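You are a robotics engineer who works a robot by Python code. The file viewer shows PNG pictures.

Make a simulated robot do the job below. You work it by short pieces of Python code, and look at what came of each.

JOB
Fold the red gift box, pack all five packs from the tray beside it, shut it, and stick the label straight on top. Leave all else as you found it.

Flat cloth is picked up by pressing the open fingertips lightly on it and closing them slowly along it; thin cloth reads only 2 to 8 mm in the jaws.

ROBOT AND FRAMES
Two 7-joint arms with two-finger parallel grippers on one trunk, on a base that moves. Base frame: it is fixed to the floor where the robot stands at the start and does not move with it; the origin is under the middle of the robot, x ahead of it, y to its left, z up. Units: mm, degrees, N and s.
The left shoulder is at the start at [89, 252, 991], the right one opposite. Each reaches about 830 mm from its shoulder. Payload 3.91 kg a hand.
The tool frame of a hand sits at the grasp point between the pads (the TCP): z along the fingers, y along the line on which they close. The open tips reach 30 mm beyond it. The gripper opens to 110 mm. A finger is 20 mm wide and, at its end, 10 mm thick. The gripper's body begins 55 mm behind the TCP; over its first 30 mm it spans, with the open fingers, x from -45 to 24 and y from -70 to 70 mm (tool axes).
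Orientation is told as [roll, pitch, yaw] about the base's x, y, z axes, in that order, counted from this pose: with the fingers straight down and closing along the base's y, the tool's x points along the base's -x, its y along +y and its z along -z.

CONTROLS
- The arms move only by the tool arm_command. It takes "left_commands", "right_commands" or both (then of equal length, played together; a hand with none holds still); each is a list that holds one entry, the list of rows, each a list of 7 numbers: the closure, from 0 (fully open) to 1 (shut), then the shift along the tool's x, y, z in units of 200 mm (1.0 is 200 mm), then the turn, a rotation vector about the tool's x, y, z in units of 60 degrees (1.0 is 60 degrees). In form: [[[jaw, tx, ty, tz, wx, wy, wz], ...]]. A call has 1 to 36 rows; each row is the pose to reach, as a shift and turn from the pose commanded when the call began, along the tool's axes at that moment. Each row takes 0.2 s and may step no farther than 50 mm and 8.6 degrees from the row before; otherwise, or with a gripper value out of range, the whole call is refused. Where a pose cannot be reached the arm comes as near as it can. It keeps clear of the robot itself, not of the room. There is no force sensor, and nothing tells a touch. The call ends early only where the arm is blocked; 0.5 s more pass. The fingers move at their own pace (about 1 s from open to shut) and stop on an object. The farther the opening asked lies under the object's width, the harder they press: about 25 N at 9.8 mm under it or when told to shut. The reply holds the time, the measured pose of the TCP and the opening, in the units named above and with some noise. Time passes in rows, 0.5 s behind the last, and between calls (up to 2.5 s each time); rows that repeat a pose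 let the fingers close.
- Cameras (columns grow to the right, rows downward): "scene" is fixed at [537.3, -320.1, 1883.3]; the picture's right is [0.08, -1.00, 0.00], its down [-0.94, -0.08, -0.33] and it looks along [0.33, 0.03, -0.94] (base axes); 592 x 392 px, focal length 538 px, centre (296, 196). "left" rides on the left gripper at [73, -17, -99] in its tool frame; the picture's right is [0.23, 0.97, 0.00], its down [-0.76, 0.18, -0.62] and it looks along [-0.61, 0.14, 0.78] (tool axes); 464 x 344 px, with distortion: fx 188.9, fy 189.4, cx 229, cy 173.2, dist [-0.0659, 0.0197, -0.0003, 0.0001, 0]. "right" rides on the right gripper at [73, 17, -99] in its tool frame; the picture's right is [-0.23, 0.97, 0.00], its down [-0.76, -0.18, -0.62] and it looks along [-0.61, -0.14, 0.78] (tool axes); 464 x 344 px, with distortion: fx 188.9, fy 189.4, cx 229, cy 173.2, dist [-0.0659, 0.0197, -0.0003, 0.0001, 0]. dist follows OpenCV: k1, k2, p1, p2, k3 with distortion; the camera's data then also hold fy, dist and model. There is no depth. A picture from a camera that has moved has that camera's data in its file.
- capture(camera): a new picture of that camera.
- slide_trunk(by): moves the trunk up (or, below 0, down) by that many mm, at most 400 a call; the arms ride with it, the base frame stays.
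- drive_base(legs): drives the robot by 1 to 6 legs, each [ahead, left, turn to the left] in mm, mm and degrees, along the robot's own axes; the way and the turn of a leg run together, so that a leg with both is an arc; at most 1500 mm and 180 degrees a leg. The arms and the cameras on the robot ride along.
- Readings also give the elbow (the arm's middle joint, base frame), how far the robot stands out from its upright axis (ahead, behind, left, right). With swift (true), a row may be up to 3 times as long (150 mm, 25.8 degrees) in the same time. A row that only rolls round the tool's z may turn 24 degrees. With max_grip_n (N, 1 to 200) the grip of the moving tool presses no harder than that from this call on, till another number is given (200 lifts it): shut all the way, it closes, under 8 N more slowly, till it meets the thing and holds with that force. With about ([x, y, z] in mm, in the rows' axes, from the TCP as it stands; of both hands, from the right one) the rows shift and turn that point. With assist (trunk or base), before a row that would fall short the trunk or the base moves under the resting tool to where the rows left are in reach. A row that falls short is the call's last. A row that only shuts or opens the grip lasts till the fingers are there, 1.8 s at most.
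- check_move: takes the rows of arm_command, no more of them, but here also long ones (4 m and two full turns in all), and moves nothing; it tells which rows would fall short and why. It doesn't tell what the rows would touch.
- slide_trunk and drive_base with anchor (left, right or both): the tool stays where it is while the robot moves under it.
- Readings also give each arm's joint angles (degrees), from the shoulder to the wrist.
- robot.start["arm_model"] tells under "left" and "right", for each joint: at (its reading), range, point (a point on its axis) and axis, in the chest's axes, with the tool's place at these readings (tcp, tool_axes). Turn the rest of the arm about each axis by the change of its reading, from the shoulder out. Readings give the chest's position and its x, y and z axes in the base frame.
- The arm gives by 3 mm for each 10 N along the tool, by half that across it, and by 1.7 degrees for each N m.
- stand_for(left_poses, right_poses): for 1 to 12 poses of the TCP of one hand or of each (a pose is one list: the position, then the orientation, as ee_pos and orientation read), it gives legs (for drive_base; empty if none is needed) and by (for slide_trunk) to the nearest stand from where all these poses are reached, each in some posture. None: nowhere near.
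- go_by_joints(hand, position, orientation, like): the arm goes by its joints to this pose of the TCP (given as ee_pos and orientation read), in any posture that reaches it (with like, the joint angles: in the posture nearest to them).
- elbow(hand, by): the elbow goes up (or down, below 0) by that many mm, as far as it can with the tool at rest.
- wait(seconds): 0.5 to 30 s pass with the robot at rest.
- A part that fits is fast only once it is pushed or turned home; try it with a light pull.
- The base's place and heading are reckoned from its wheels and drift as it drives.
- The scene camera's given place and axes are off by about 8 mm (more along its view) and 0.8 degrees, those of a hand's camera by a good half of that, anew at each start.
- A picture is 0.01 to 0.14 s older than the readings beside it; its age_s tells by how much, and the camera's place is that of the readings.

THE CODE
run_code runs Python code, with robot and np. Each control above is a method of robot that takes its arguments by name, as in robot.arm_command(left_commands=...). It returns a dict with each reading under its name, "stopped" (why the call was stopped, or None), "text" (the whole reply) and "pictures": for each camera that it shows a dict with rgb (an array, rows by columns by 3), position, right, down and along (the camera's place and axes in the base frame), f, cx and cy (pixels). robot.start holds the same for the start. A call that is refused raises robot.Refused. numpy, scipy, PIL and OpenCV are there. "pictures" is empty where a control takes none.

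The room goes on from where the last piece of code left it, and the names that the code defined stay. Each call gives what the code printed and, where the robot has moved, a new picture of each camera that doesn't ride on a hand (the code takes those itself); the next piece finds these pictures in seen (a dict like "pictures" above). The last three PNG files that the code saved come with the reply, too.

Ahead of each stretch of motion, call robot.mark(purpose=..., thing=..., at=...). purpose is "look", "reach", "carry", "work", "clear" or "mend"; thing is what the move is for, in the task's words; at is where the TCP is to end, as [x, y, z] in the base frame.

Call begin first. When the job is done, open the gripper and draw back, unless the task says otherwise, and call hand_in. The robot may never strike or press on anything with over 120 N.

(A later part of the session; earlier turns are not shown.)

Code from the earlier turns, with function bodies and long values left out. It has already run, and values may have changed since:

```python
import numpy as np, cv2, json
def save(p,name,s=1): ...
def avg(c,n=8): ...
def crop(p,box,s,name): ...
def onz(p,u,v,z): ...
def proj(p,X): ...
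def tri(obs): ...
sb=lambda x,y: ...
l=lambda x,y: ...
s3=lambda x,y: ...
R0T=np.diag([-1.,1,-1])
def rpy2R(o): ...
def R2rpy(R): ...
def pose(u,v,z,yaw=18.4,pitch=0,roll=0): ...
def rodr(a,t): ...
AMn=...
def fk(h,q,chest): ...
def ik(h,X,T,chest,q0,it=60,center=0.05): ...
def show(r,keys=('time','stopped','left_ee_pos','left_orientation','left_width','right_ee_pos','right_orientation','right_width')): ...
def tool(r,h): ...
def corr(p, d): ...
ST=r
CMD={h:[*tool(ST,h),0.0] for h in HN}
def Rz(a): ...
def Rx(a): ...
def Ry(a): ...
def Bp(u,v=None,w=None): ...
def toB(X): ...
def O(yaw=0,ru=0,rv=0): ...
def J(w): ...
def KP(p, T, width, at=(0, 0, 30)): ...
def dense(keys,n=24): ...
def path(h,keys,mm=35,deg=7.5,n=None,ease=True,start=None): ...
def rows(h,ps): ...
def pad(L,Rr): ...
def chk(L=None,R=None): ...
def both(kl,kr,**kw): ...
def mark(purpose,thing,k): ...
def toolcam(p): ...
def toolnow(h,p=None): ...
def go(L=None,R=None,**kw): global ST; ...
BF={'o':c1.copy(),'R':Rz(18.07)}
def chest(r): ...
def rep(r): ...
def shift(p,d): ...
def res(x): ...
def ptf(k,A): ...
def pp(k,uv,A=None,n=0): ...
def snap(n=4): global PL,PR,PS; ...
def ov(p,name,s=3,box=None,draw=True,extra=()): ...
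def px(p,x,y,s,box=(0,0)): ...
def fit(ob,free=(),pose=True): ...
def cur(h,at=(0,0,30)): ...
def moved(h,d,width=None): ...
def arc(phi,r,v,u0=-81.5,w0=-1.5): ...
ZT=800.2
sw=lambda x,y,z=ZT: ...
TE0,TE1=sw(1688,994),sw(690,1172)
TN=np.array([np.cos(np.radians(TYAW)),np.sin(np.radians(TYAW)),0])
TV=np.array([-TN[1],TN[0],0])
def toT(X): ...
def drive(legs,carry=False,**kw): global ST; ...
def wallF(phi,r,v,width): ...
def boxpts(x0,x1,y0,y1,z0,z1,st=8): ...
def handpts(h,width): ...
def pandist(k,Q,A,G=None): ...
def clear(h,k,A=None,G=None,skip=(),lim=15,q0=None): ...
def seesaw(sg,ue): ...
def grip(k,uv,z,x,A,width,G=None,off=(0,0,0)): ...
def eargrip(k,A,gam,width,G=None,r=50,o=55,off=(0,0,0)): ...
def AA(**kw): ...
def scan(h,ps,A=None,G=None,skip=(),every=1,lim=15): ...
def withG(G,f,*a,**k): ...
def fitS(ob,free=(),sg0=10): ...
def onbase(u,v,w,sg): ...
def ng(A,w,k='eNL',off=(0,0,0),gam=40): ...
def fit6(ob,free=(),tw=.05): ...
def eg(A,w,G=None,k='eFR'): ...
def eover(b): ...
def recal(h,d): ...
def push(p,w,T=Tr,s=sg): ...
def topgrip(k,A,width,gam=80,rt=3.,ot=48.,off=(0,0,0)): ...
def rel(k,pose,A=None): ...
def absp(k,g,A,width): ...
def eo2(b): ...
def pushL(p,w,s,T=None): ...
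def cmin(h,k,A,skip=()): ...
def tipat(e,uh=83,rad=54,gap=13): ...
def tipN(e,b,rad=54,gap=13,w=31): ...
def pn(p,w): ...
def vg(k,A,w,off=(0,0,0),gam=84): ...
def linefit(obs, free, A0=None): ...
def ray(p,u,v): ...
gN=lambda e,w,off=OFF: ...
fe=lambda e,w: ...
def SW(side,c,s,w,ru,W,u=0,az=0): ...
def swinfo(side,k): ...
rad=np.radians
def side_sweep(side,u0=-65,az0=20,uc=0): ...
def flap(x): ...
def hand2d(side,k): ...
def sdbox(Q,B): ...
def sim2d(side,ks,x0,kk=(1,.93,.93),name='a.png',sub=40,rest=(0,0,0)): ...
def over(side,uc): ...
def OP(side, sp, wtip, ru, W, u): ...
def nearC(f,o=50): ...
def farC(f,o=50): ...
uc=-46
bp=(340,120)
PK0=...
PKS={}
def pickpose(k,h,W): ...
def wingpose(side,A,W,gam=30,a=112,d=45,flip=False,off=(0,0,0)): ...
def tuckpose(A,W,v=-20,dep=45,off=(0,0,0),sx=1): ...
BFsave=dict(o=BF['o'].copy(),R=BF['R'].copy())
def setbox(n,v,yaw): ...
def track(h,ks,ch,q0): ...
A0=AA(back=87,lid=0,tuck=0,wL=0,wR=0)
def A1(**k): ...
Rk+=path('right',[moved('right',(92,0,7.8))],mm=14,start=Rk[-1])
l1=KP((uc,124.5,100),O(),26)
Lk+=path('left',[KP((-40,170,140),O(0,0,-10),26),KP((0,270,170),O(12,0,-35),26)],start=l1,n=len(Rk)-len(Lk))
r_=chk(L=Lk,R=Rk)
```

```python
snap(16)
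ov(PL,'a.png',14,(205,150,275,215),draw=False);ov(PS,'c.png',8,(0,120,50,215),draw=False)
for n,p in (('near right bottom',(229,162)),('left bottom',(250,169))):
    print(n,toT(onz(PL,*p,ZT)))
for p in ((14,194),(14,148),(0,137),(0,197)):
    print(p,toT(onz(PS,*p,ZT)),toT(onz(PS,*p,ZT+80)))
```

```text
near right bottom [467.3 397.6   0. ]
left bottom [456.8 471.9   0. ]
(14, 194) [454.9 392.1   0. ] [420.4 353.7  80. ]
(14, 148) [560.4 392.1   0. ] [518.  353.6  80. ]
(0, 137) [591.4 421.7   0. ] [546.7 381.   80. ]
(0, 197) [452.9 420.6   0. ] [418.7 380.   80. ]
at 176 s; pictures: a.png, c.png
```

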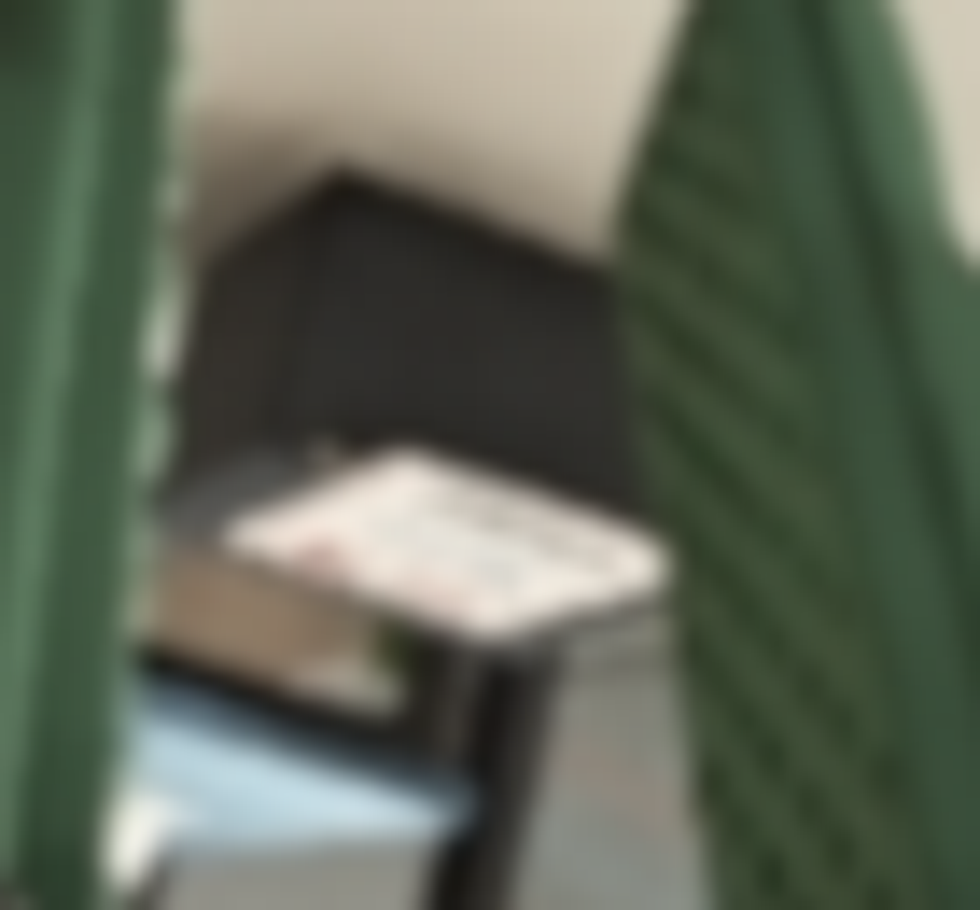

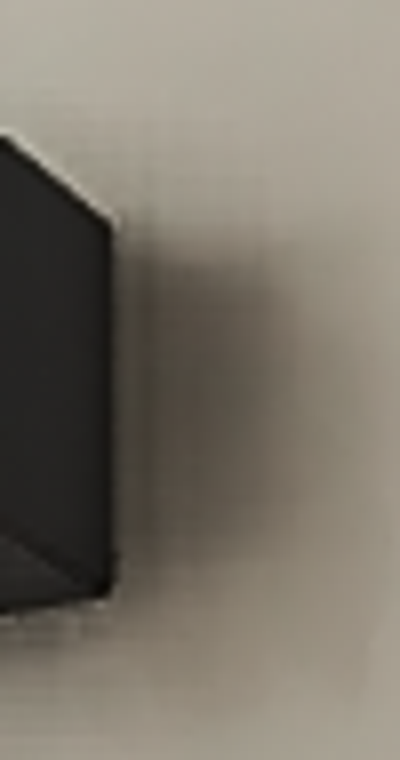

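```python
PLd=PL
hd=rad(ST['robot x, y, heading'][2]);dd=np.array([130*np.cos(hd)+55*np.sin(hd),130*np.sin(hd)-55*np.cos(hd),0])
robot.mark(purpose='carry',thing='red gift box',at=[round(float(a),1) for a in CMD['right'][0]+dd])
drive([[130,-55,0]],carry=True)
snap(8);ov(PS,'c.png',2);ov(PR,'b.png',2);print(toT(BF['o']))
```

```text
177.8 None [111.8, -314.2, 18.8] [249.3, -322.3, 18.6] []
left tip [-93.6 269.6 168.7] dev [-1.7 -0.4 -1.4] cam [-1.2 -1.1 -3.2] fk [-1.8 -1.3 -2.5] ang [ 0.  -0.2 -0.3] w 26.0 q [118  64 -82 138  62 -84  84]
right tip [   7.3 -128.8   22.2] dev [-0.7 -1.6  1.4] cam [ 0.9 -1.  -1.9] fk [-0.3 -2.1  0.1] ang [-0.3  0.1  0. ] w 8.9 q [ 130   27 -119   88  -78   67 -121]
[267.7 -38.5   3. ]
at 178 s; pictures: scene, c.png, b.png
```

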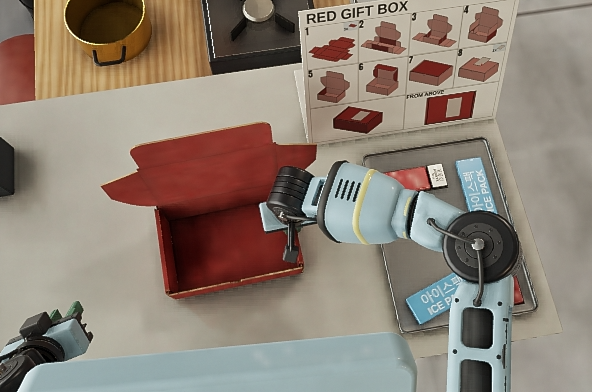

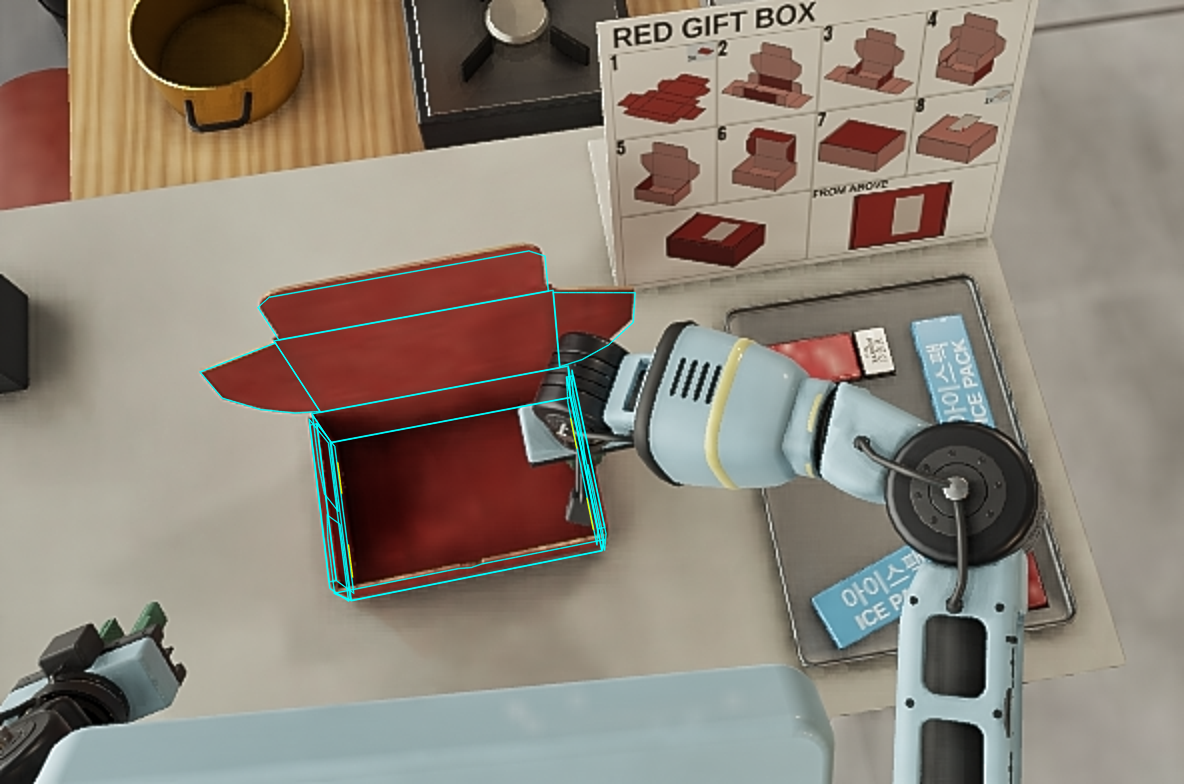

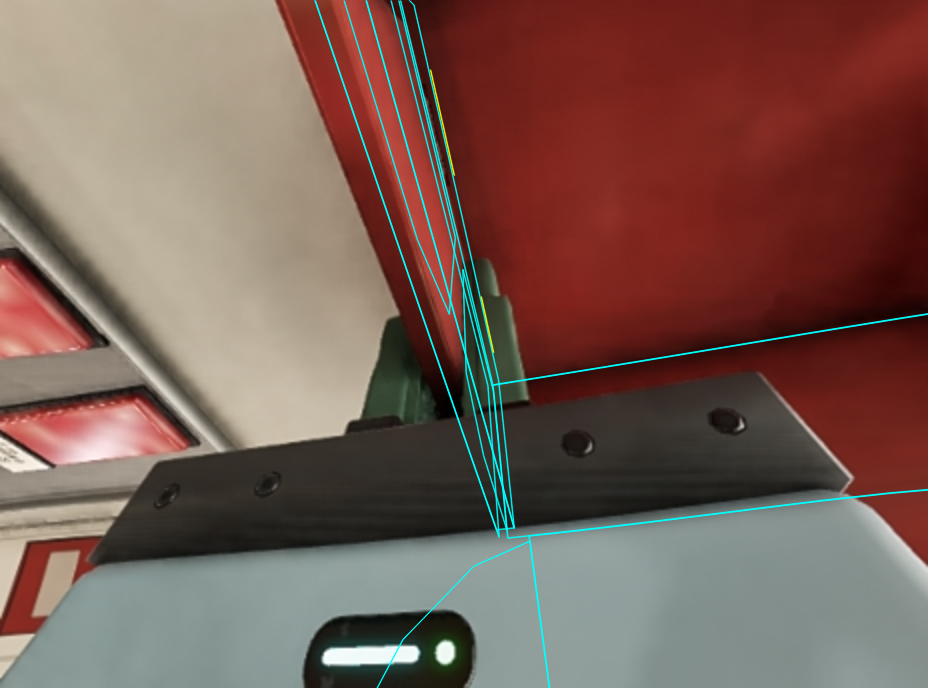

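```python
BF['o']=Bp(0,-2.5,0)
r1=[moved('right',(0,0,0),18),moved('right',(0,0,10),26)]
c=cur('right')
r2=KP((c[0]-4,c[1],92),O(),30);r3=KP((c[0]-28,c[1]-22,122),O(),42)
PS_=r1+path('right',[r2,r3],mm=30,start=r1[-1],ease=False)
pre=pickpose('m3',62,62)
PT=path('right',[pre],mm=42,start=r3)
print(chk(R=PS_+PT+[pickpose('m3',3,62)])['text'][:0])
mark('clear','right side wall of the box',r3)
go(R=PS_)
snap(8);ov(PS,'c.png',4,(90,110,330,310));ov(PR,'b.png',2)
```

```text
CHECK every row is in reach

t 180.4 rows 6
left tip [-93.2 271.8 168.6] dev [-1.3 -0.6 -1.5] cam [-0.3 -1.  -2.1] fk [-2.   0.2 -1.9] ang [ 0.  -0.2 -0.3] w 26.0 q [118  64 -82 138  62 -84  84]
right tip [ -22.  -148.8  124.7] dev [-2.  -2.2  2.7] cam [-0.4 -1.8  1.5] fk [-2.6 -1.5  3.6] ang [-0.1 -0.   0.3] w 42.3 q [ 141   34 -115   98  -73   76 -120]
at 180 s; pictures: scene, c.png, b.png
```

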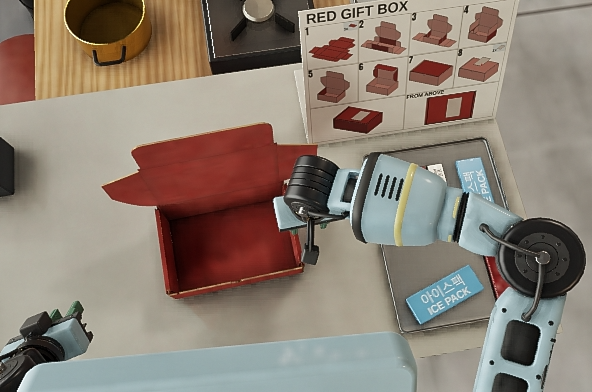

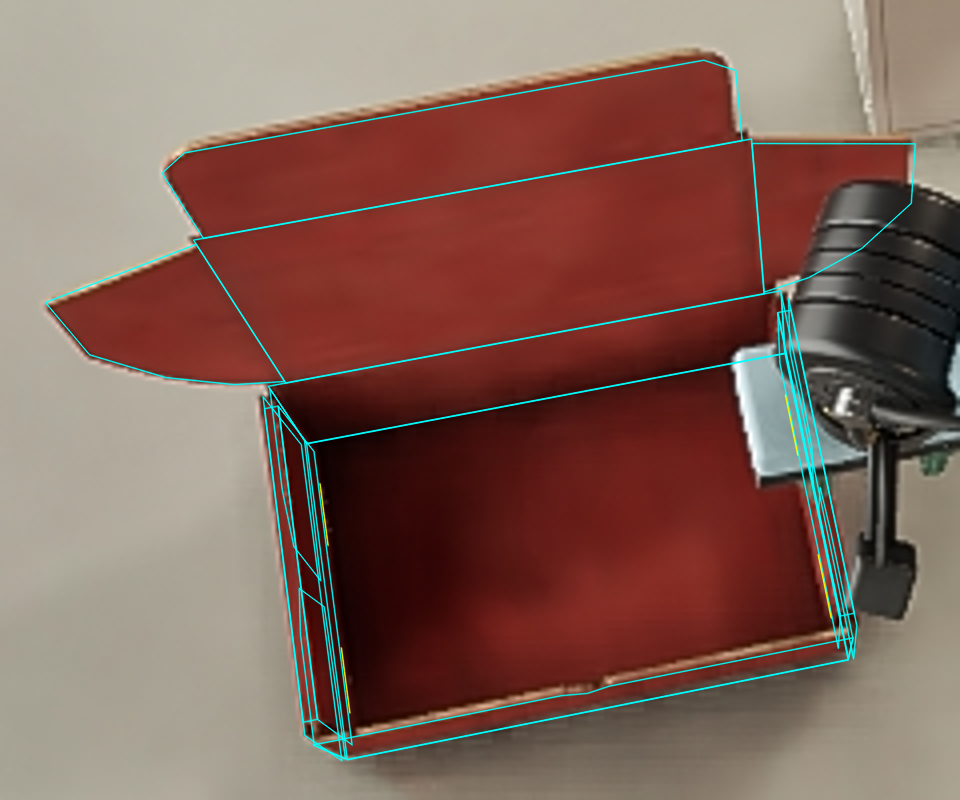

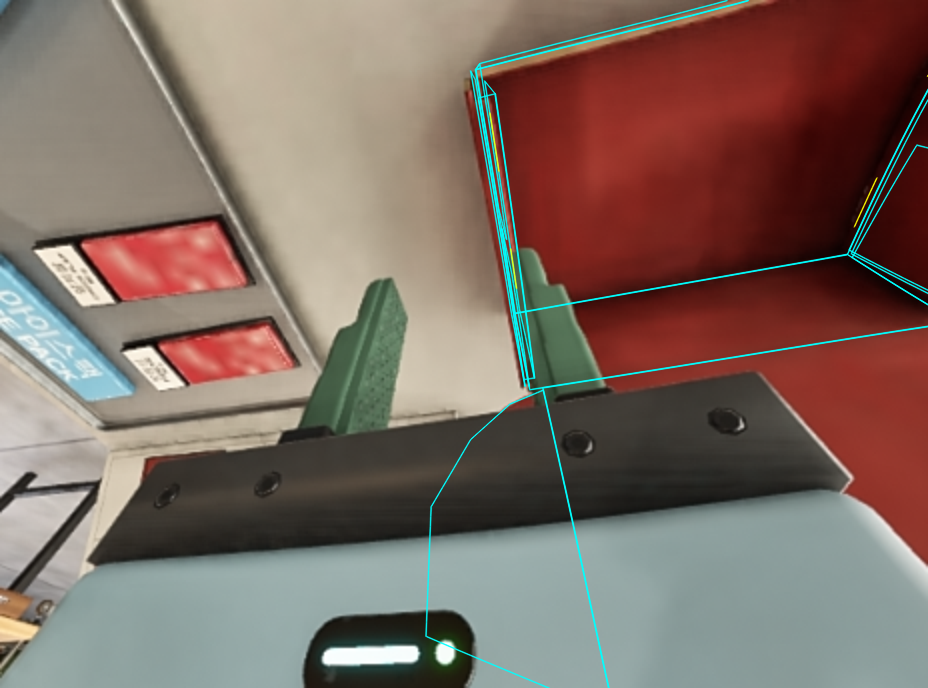

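```python
PRbox=PR;PSbox=PS
mark('reach','meat pack in the tray',pickpose('m3',3,62))
go(R=PT)
snap(8)
def packlines(k,h=13,L=145,W=52):
    c,a=PKS[k];R=Rz(a);P=[toB(np.r_[c,ZT+h]+R@[x*L/2,y*W/2,0]) for x,y in ((1,1),(1,-1),(-1,-1),(-1,1))]
    return list(zip(P,P[1:]+P[:1]))
allp=lambda ks=PKS: sum([packlines(k) for k in ks],[])
ov(PR,'b.png',2.5,draw=False,extra=allp());ov(PS,'c.png',4,(90,110,330,310))
```

```text
t 183.0 rows 11
left tip [-92.5 272.  167.4] dev [-0.6 -0.4 -2.7] cam [-0.3 -0.9 -2.2] fk [-1.5 -1.1 -2.1] ang [-0.1 -0.2 -0.3] w 26.0 q [118  64 -82 138  62 -84  84]
right tip [-148.5 -514.7   62. ] dev [-0.8 -2.1  3. ] cam [ 0.8 -2.3  2.3] fk [-1.2 -3.3  2.8] ang [-0.2 -0.1 -0.2] w 62.4 q [ 142   94 -118  108  -93   86 -160]
at 183 s; pictures: scene, b.png, c.png
```

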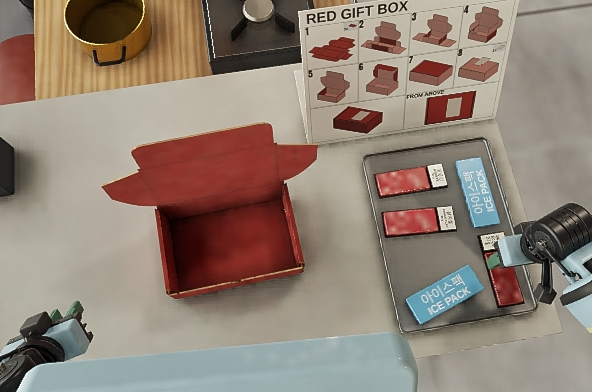

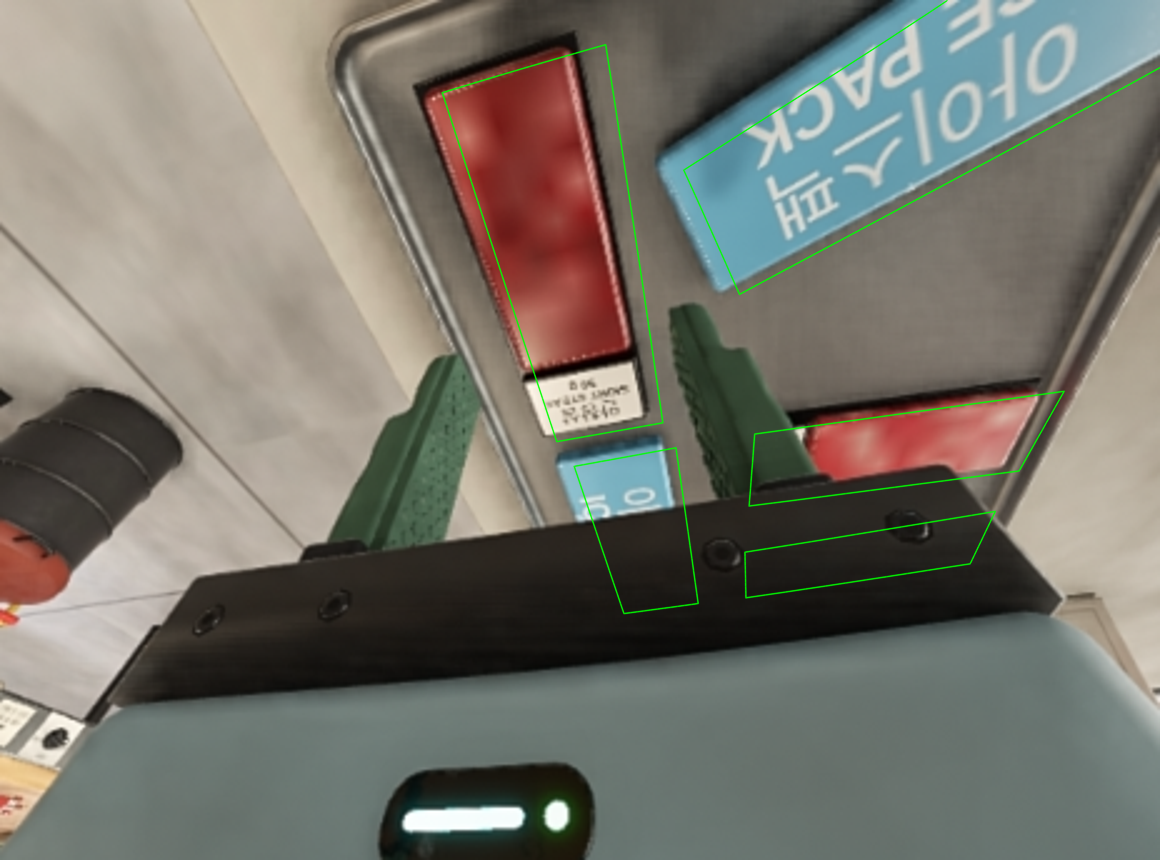

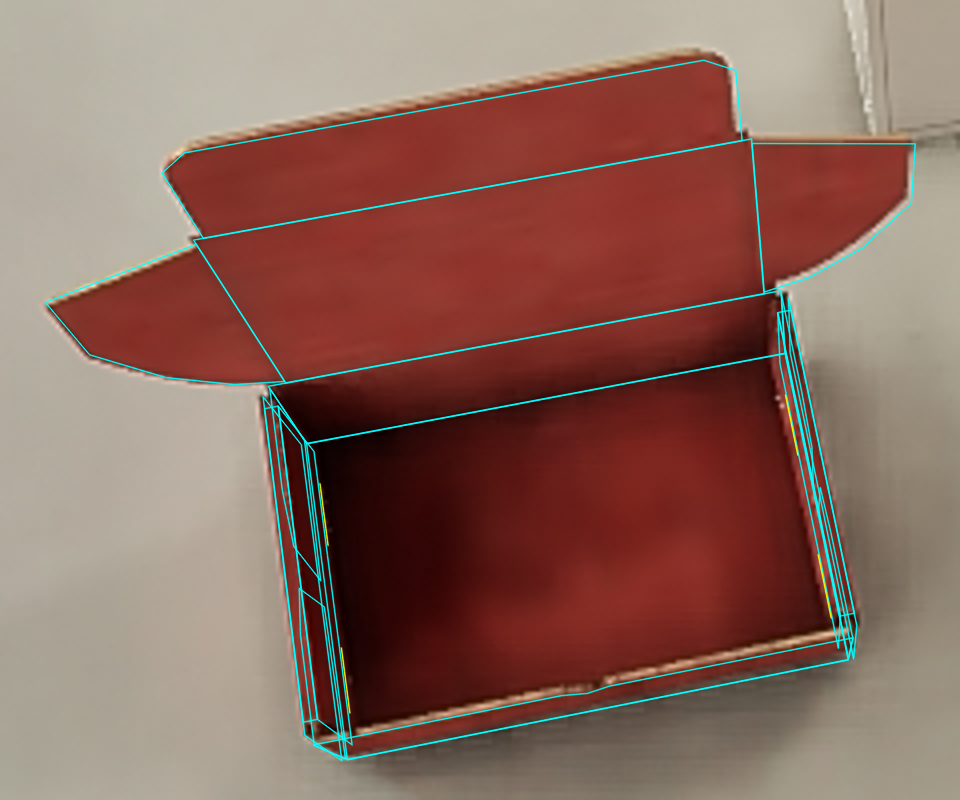

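```python
snap(16)
ov(PR,'b.png',6,(140,0,320,200),draw=False);ov(PR,'a.png',14,(205,140,285,200),draw=False);ov(PR,'c.png',8,(300,135,440,205),draw=False)
```

```text
at 183 s; pictures: b.png, a.png, c.png
```

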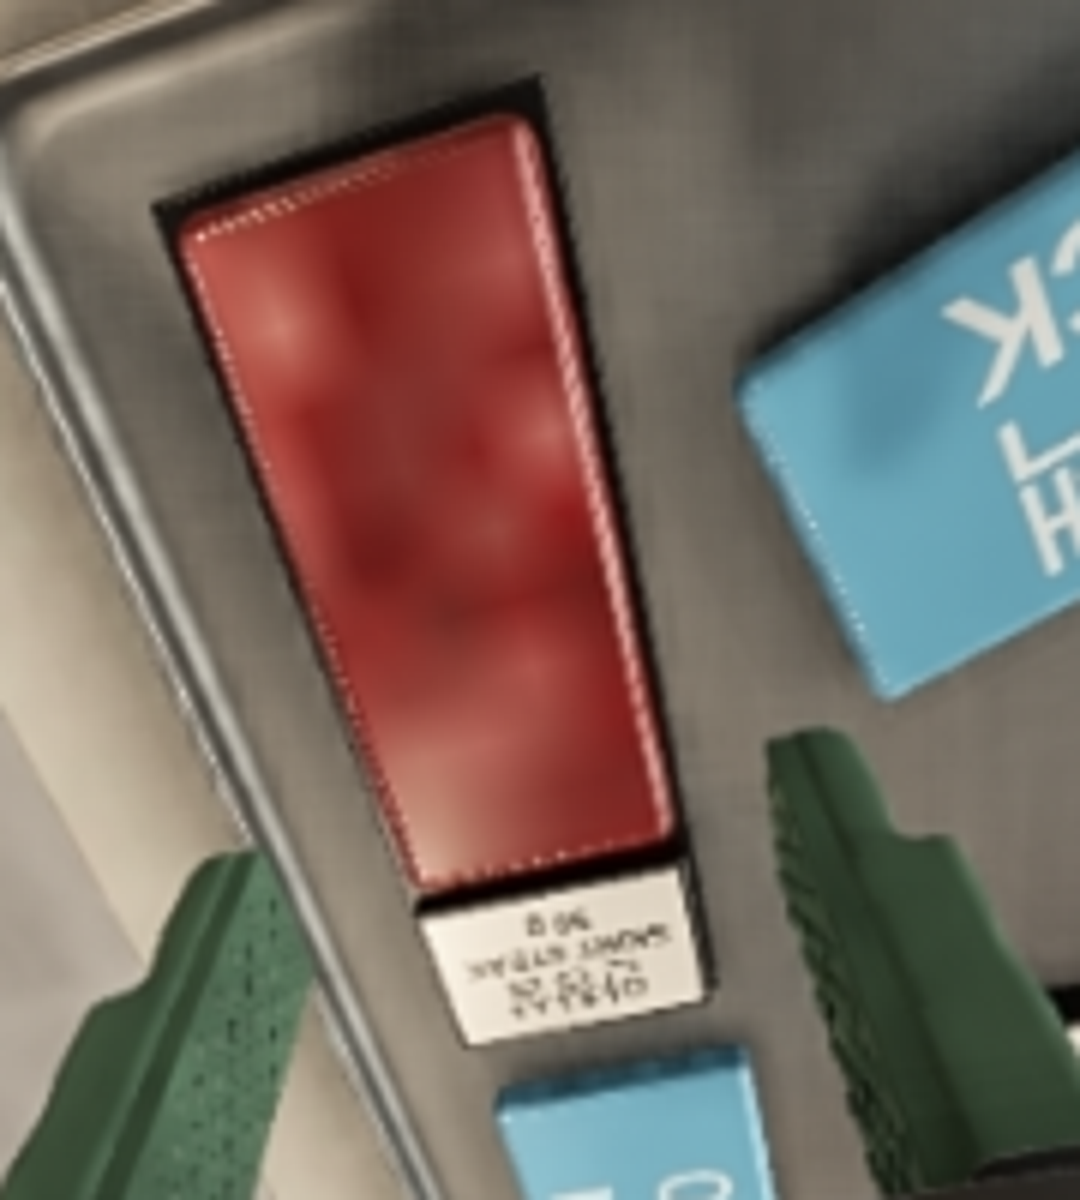

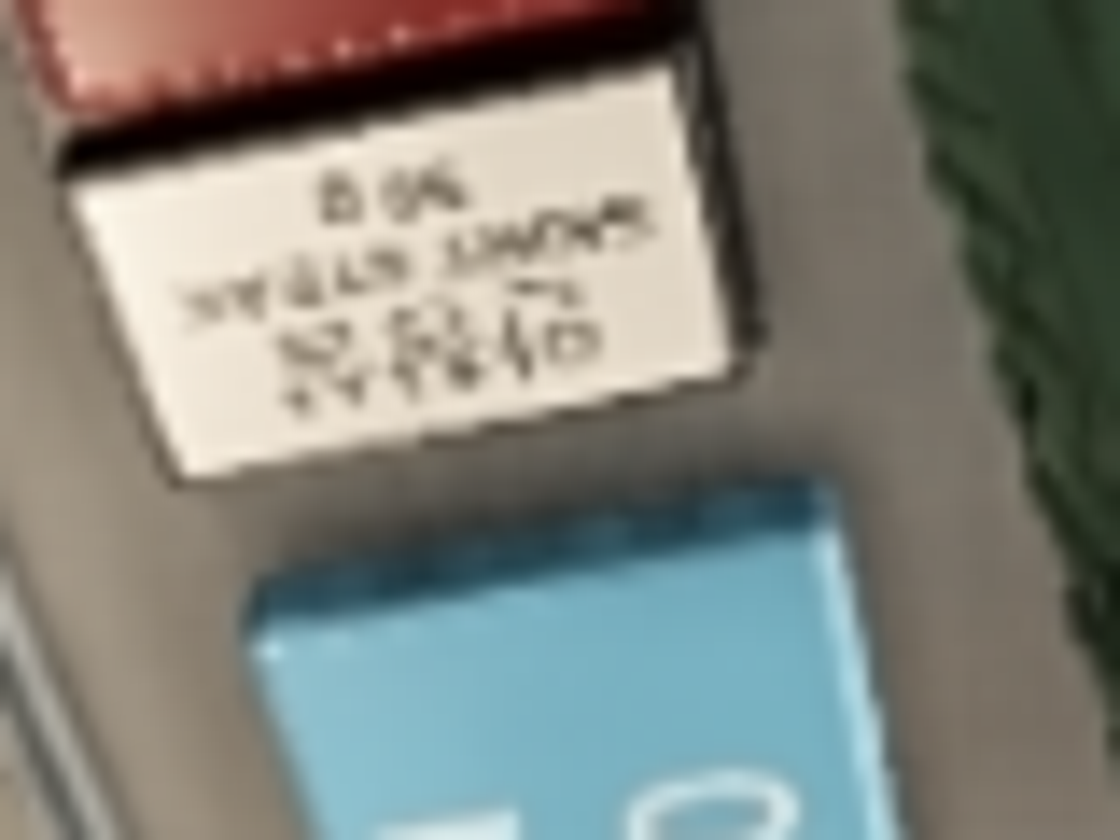

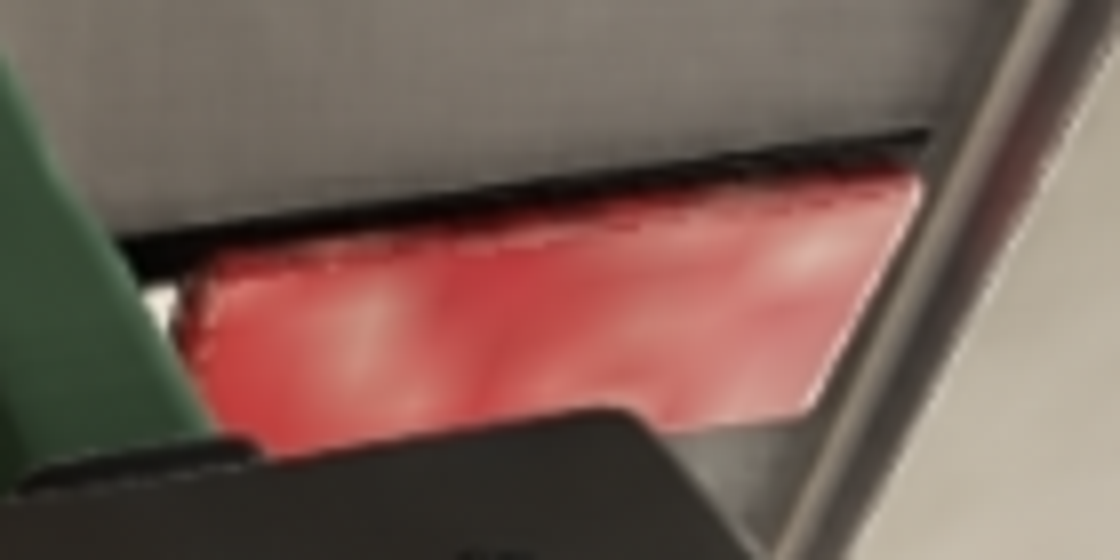

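```python
b=(140,0)
A_=onz(*px(PR,152,203,6,b),ZT+2.5);B_=onz(*px(PR,541,72,6,b),ZT+2.5);C_=onz(*px(PR,765,340,14,(205,140)),ZT+2)
print(A_,B_,C_,'w',np.linalg.norm(A_-B_),'L',np.linalg.norm(C_-B_))
def thick(pb,pt):
    o,d1=ray(*pt);o,d2=ray(*pb);Xb=o+d2*(ZT+1.5-o[2])/d2[2];s=np.linalg.norm((Xb-o)[:2])/np.linalg.norm(d1[:2]);return (o+d1*s)[2]-Xb[2]
print('ice t',thick(px(PR,540,522,14,(205,140)),px(PR,548,585,14,(205,140))),'meat t',thick(px(PR,765,340,14,(205,140)),px(PR,745,378,14,(205,140))),thick(px(PR,140,236,8,(300,135)),px(PR,146,285,8,(300,135))))
for h in (9,12):
    D_=onz(*px(PR,172,488,14,(205,140)),ZT+h);E_=onz(*px(PR,745,378,14,(205,140)),ZT+h);print(h,D_,E_,np.linalg.norm(D_-E_),np.linalg.norm((D_-A_)[:2]))
cen=(A_+B_+D_+E_)/4;d=(D_+E_-A_-B_);print('centre',cen,'dir',np.degrees(np.arctan2(d[1],d[0])),'old',PKS['m3'],'diff box',(np.r_[cen[:2]-PKS['m3'][0],0])@BF['R'])
for p in ((736,392),(890,706)): print('iN',onz(*px(PR,*p,6,b),ZT+9))
c,a=PKS['iN'];print([np.r_[c,0]+Rz(a)@[72,y,0] for y in (-26.5,26.5)])
print('rim',[toB(onz(*px(PR,*p,6,b),ZT+h)) for p,h in (((200,745),18),((235,745),12),((270,745),2))],'pack',toB(A_),toB(D_))
```

```text
[ 714.4 -765.   802.7] [ 701.  -711.6  802.7] [ 847.5 -675.5  802.2] w 55.06750182267703 L 150.85316223454765
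ice t 8.919333238596437 meat t 4.826167141700353 10.197344617127555
9 [ 858.5 -728.   809.2] [ 846.4 -678.2  809.2] 51.26431104447756 148.75462814099876
12 [ 856.  -727.7  812.2] [ 844.1 -678.7  812.2] 50.41919207888545 146.4554379284149
centre [ 778.9 -720.8  807.5] dir 13.832602008994149 old [array([ 781.3, -712.1]), np.float64(12.783549008091455)] diff box [-4.7 -7.7  0. ]
iN [ 737.5 -683.8  809.2]
iN [ 784.5 -653.2  809.2]
[array([ 738.1, -675. ,    0. ]), array([ 782.8, -646.6,    0. ])]
rim [array([-157.1, -567.4,   15. ]), array([-153.4, -564.3,    9. ]), array([-148.1, -562.3,   -1. ])] pack [-226.4 -545.3   -0.5] [ -80.  -547.8    9. ]
at 183 s; pictures: none, as the robot has not moved
```

```python
dP=cen[:2]-PKS['m3'][0]
for k in PKS: PKS[k][0]=PKS[k][0]+dP
PKS['m3'][1]=13.5
def autorecal(h):
    X,T=toolnow(h);X2,T2=tool(ST,h);X3,_,_,_=fk(h,ST[h+'_joint angles'],chest(ST))
    d=((X+X2+X3)/3-CMD[h][0])@BF['R'];recal(h,d);return d
print(autorecal('right'))
# box pose from the right camera on the way out
fit([('front',(-160,-124.3),px(PRbox,474,72,2)),('swR',(81.5,-208),px(PRbox,524,391,2)),('base',(81.5,118.7),px(PRbox,846,255,2)),('wR',(163,-116),px(PRbox,541,391,2)),
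 ('front',(-160,124.3),px(PSbox,311,741,4,(90,110))),('front',(-160,-124.3),px(PSbox,853,632,4,(90,110))),('front',(-81.5,124.3),px(PSbox,344,758,4,(90,110))),('front',(-81.5,-124.3),px(PSbox,851,656,4,(90,110))),('wL',(288,186.7),px(PSbox,46,302,4,(90,110))),('wR',(288,-186.7),px(PSbox,913,139,4,(90,110)))],['front','back'])
Tp=O(-90)
def shift(k,d,W=None): return [k[0]+np.array(d,float),k[1],k[2] if W is None else J(W)]
def pick_and_place(k,wplace,bias=0,Wo=63,Wg=46,uv=(-3,0)):
    g=pickpose(k,3,Wo);y=g[1][:,1]
    a=shift(g,y*bias);P=path('right',[shift(a,(0,0,22)),a],mm=24)
    P+=[shift(g,y*bias*.3,54),shift(g,(0,0,0),Wg),shift(g,(0,0,0),Wg)]
    up=shift(g,(0,0,42),Wg);gb=toB(g[0])
    Tm=dense([[up[0],up[1],0],[up[0],Tp,0]],10)
    v1=[Bp(gb[0]*.45-10,gb[1]*.62,100+30),Tm[4][1],J(Wg)];v2=[Bp(-14,-170,104+30),Tm[9][1],J(Wg)]
    P+=path('right',[up,v1,v2,KP((uv[0],uv[1]-38,102),Tp,Wg),KP((uv[0],uv[1]-8,88),Tp,Wg),KP((uv[0],uv[1],max(wplace+14,62)),Tp,Wg),KP((*uv,wplace+9),Tp,Wg)],mm=42,deg=8,start=P[-1])
    P+=[KP((*uv,wplace+2),Tp,Wg),KP((*uv,wplace),Tp,Wg)]
    return P
PU=pick_and_place('m3',1.5,bias=2.5)
print(len(PU));scan('right',PU,every=4,lim=14);chk(R=PU[:36])
```

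```text
[-0.4 -2.6  2.7]
moved [ 0.8 -0.9  0. ] turn 0.41 o [ 785.8 -179.4  803.2] yaw 16.11 {'front': np.float64(87.3), 'back': np.float64(86.1)} res [ 1.3 -0.   0.2 -1.6 -3.8  0.2  0.8  0.2  1.2  0.3  0.4 -0.2  1.5  0.2 -0.2 -0.1 -0.1  0.2  0.3 -0.1]
28
r 0 {} q[ 117   94  -97  108  -92   83 -160] err0 mg12
r 1 {'fin-tray': 10} q[ 101   93  -85  107  -93   78 -160] err0 mg12
r 2 {'fin-table': 13, 'fin-tray': 0} q[  88   93  -75  107  -93   74 -160] err0 mg12
r 3 {'fin-table': 3, 'fin-tray': 0} q[  76   92  -66  106  -93   72 -160] err0 mg12
r 4 {'fin-table': 3, 'fin-tray': 0} q[  65   93  -55  106  -93   71 -160] err0 mg12
r 5 {'fin-table': 3, 'fin-tray': 0} q[  51   94  -42  106  -92   70 -161] err0 mg11
r 6 {'fin-table': 3, 'fin-tray': 0} q[  36   95  -28  106  -91   68 -161] err0 mg11
r 7 {'fin-tray': 0} q[  44   96  -34  107  -89   71 -161] err0 mg11
r 8 {} q[  46   95  -30  109  -89   77 -155] err0 mg17
r 12 {} q[ 107   73  -78  114  -92   93 -105] err0 mg22
r 16 {} q[125  52 -97 106 -87  87 -62] err0 mg28
r 20 {} q[126  31 -99  92 -84  85 -31] err0 mg30
r 24 {} q[ 117   13 -100   78  -89   80  -22] err0 mg35
r 25 {'fin-table': 14, 'fin-base': 10} q[ 115   12 -100   77  -91   79  -22] err0 mg35
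r 26 {'fin-table': 6, 'fin-base': 4} q[114  12 -99  76 -92  79 -23] err0 mg35
r 27 {'fin-table': 4, 'fin-base': 2} q[113  12 -99  76 -93  79 -23] err0 mg35
CHECK every row is in reach
at 183 s; pictures: scene
```

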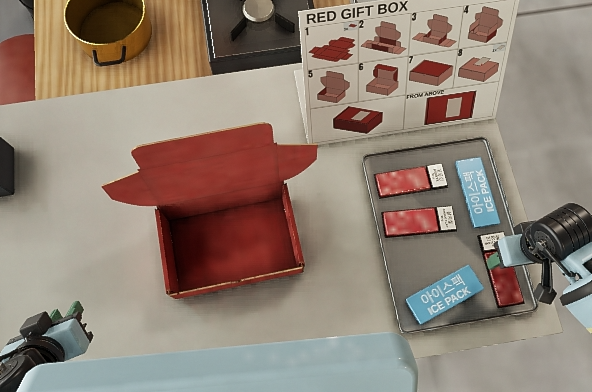

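```python
i0=[i for i,k in enumerate(PU) if abs(k[2]-J(46))<1e-6][0]
mark('reach','meat pack in the tray',PU[i0])
go(R=PU[:i0+1])
snap(4);ov(PR,'b.png',2,draw=False,extra=allp())
```

```text
t 184.4 rows 6
left tip [-93.3 273.9 167.4] dev [-2.7  0.  -2.7] cam [-2.1  0.8 -3.3] fk [-3.2  0.7 -1.8] ang [-0.1 -0.3 -0.4] w 26.0 q [118  64 -82 138  62 -84  84]
right tip [-156.5 -515.3   10.3] dev [ 0.3  3.5 10.3] cam [1.1 3.5 8.3] fk [-1.1  3.5 10. ] ang [-1.2 -0.1 -0. ] w 51.6 q [ 135   93 -121  107  -96   77 -160]
at 184 s; pictures: scene, b.png
```

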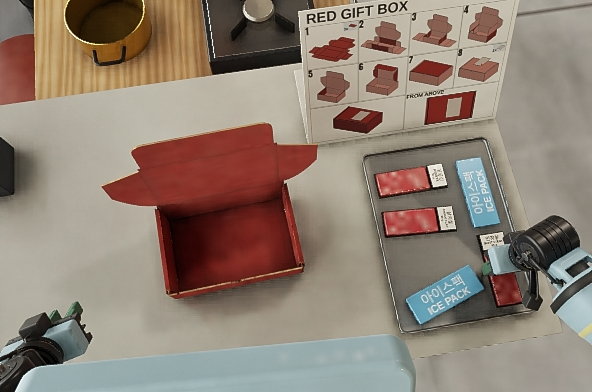

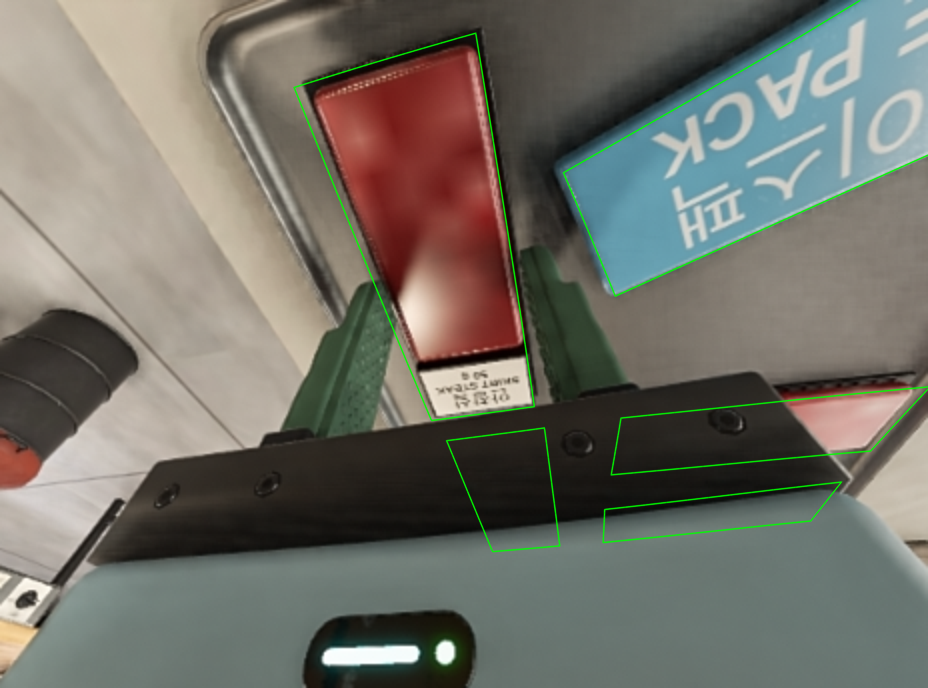

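```python
g=pickpose('m3',3.5,63);y=g[1][:,1]
PV=[shift(g,y*2.5+[0,0,9],52),shift(g,y*2+[0,0,15],63),shift(g,y*1+[0,0,14],63),shift(g,y*1+[0,0,5],63),shift(g,y*1,63),shift(g,y*.5,63),shift(g,(0,0,0),46)]
mark('mend','meat pack in the tray',PV[-1])
go(R=PV)
snap(4);ov(PR,'b.png',2,draw=False,extra=allp())
```

```text
t 190.7 rows 7
left tip [-93.3 275.3 169.2] dev [-2.6  1.4 -0.9] cam [-2.5 -0.6 -3. ] fk [-3.3  0.4 -1.2] ang [-0.1 -0.3 -0.4] w 26.0 q [118  64 -82 138  62 -84  84]
right tip [-156.6 -518.3    9.6] dev [0.3 0.7 9.1] cam [0.2 0.3 7.3] fk [-0.9  0.7  9.7] ang [-1.6  0.1 -0.2] w 51.4 q [ 134   93 -120  107  -96   77 -160]
at 191 s; pictures: scene, b.png
```

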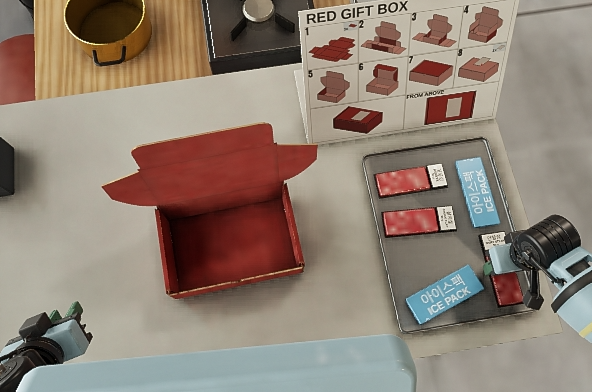

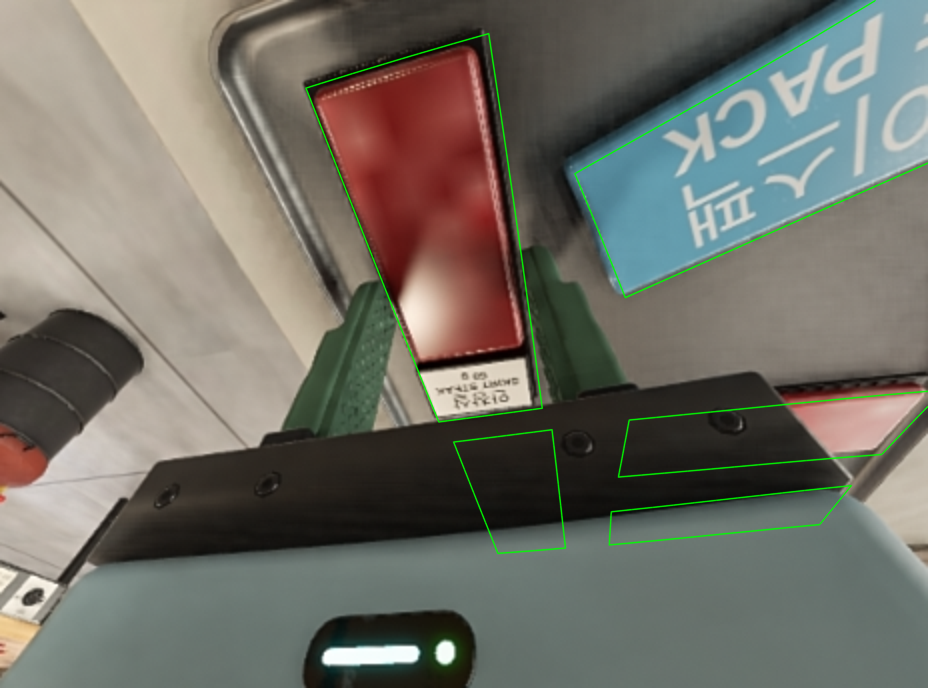

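```python
snap(16)
q=dict(PR);q['rgb']=np.clip((PR['rgb']/255.)**.7*255,0,255).astype(np.uint8)
ov(q,'b.png',7,(120,90,300,225),draw=False);ov(PS,'c.png',9,(460,215,560,330),draw=False)
print(toB(PR['position']));print(ST['text'])
```

```text
[-225.9 -493.8  134. ]
time: 190.7
left_ee_pos: [603.1, 54.6, 996.9]
left_orientation: [-8.5, -34.4, 30.0]
left_width: 26.0
left_joint angles: [118.0, 63.8, -82.3, 138.3, 62.2, -83.7, 83.8]
left_elbow: [305.1, 262.4, 1121.9]
right_ee_pos: [779.0, -720.0, 842.8]
right_orientation: [-1.6, 0.0, 13.3]
right_width: 51.4
right_joint angles: [134.2, 92.8, -120.3, 106.6, -96.4, 77.0, -159.7]
right_elbow: [511.7, -852.5, 1107.3]
right joints allow a turn about the tool's z of: [330.0, -10.0]
trunk travel left (down, up): [-381.0, 133.0]
robot x, y, heading: [249.6, -322.3, 18.6]
stands out: [486.0, 298.0, 604.0, 644.0]
chest position: [293.4, -309.6, 1128.6]
chest axes: [[0.834, 0.2831, -0.4736], [-0.322, 0.9467, -0.0011], [0.4481, 0.1535, 0.8807]]
at 191 s; pictures: b.png, c.png
```

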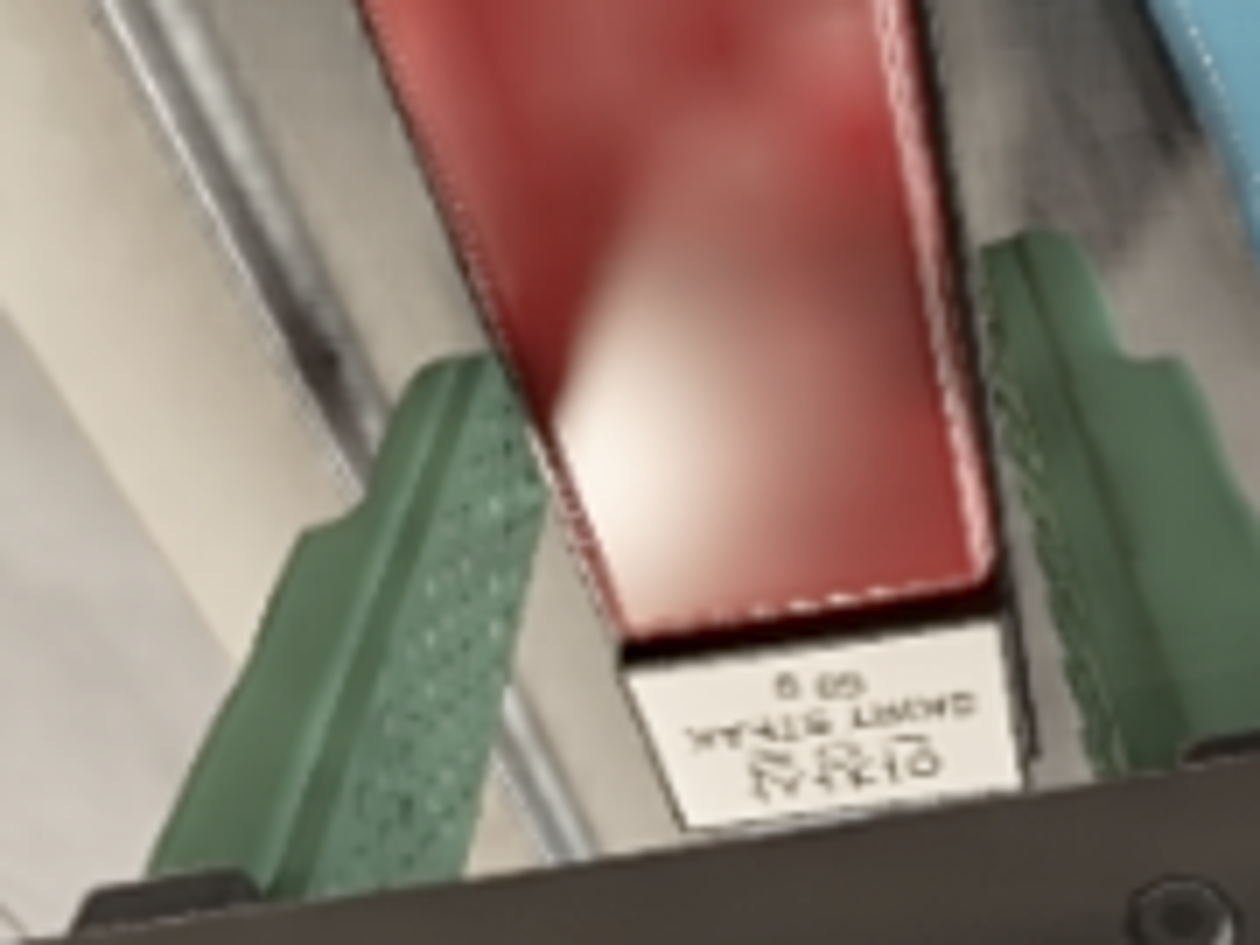

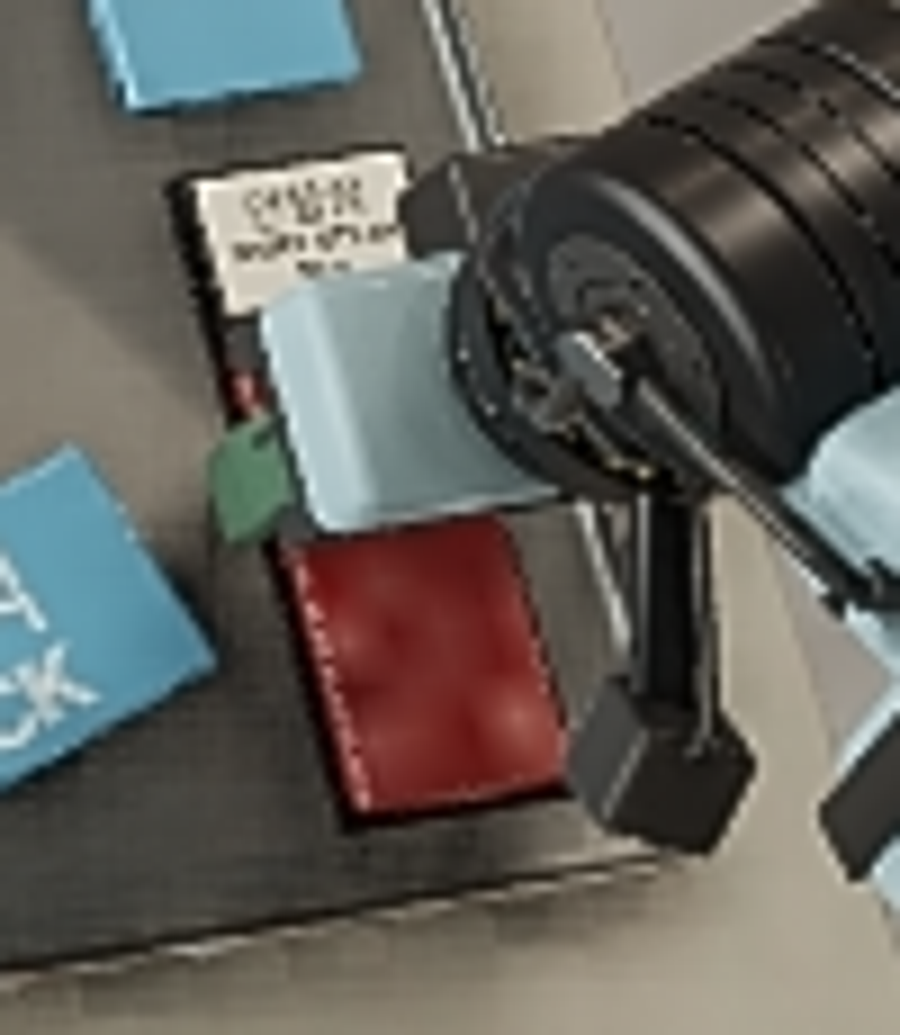

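```python
ov(q,'a.png',7,(135,0,275,70),draw=False)
X,T=toolnow('right')
for p in ((10,-25.7,30),(-10,-25.7,30),(10,25.7,30),(10,-25.7,24),(-10,-25.7,24),(10,-35.7,30)):
    print(p,((proj(PR,X+T@np.array(p))[0]+.5-(120,90))*7).round())
for h in (2.5,8,12):
    A2=onz(*px(PR,304,82,2),ZT+h);B2=onz(*px(PR,484,29,2),ZT+h);C2=onz(*px(PR,1040,757,7,(120,90)),ZT+h);print(h,np.linalg.norm(A2-B2),np.linalg.norm(C2-B2),onz(*px(PR,620,297,2),ZT+h+7),onz(*px(PR,566,160,2),ZT+h+7))
```

```text
(10, -25.7, 30) [496. 343.]
(-10, -25.7, 30) [555. 493.]
(10, 25.7, 30) [971. 243.]
(10, -25.7, 24) [486. 371.]
(-10, -25.7, 24) [548. 523.]
(10, -35.7, 30) [409. 362.]
2.5 55.18087633479574 149.2433663476423 [ 782.4 -656.2  809.7] [ 733.4 -686.3  809.7]
8 52.92366658277546 143.1384690658314 [ 779.1 -658.8  815.2] [ 732.2 -687.6  815.2]
12 51.2820594903971 138.69854376996898 [ 776.7 -660.7  819.2] [ 731.3 -688.6  819.2]
at 191 s; pictures: a.png
```

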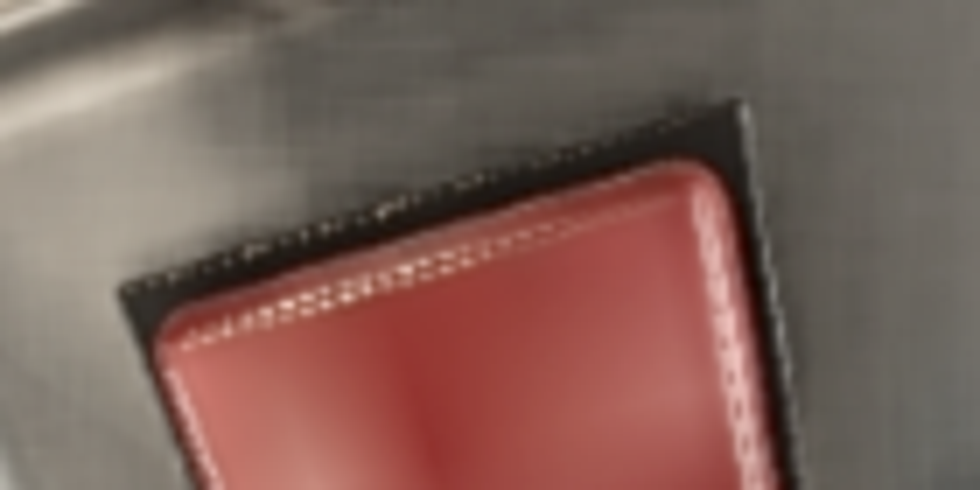

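```python
g=pickpose('m3',4,63);y=g[1][:,1]
print(toB(g[0]))
PV=[shift(g,[0,0,9],52),shift(g,[0,0,16],52),shift(g,[0,0,17.5],52),shift(g,y*-.8+[0,0,18],63)]
mark('mend','meat pack in the tray',g)
go(R=PV)
snap(8);ov(PR,'b.png',2,draw=False,extra=allp())
q=dict(PR);q['rgb']=np.clip((PR['rgb']/255.)**.7*255,0,255).astype(np.uint8);ov(q,'a.png',5,(130,0,310,220),draw=False)
```

```text
[-156.9 -518.2   31. ]
t 191.8 rows 4
left tip [-91.5 273.7 168.5] dev [-0.8 -0.3 -1.6] cam [-1.1 -0.9 -2. ] fk [-2.2 -0.1 -1.1] ang [ 0.1 -0.3 -0.4] w 26.0 q [118  64 -82 138  62 -84  84]
right tip [-158.5 -518.5   20.1] dev [-1.6  0.6  1.1] cam [-0.7  1.7 -0.7] fk [-2.6  1.7  1.8] ang [-0.4  0.  -0.1] w 62.9 q [ 135   94 -118  107  -95   79 -161]
at 192 s; pictures: scene, b.png, a.png
```

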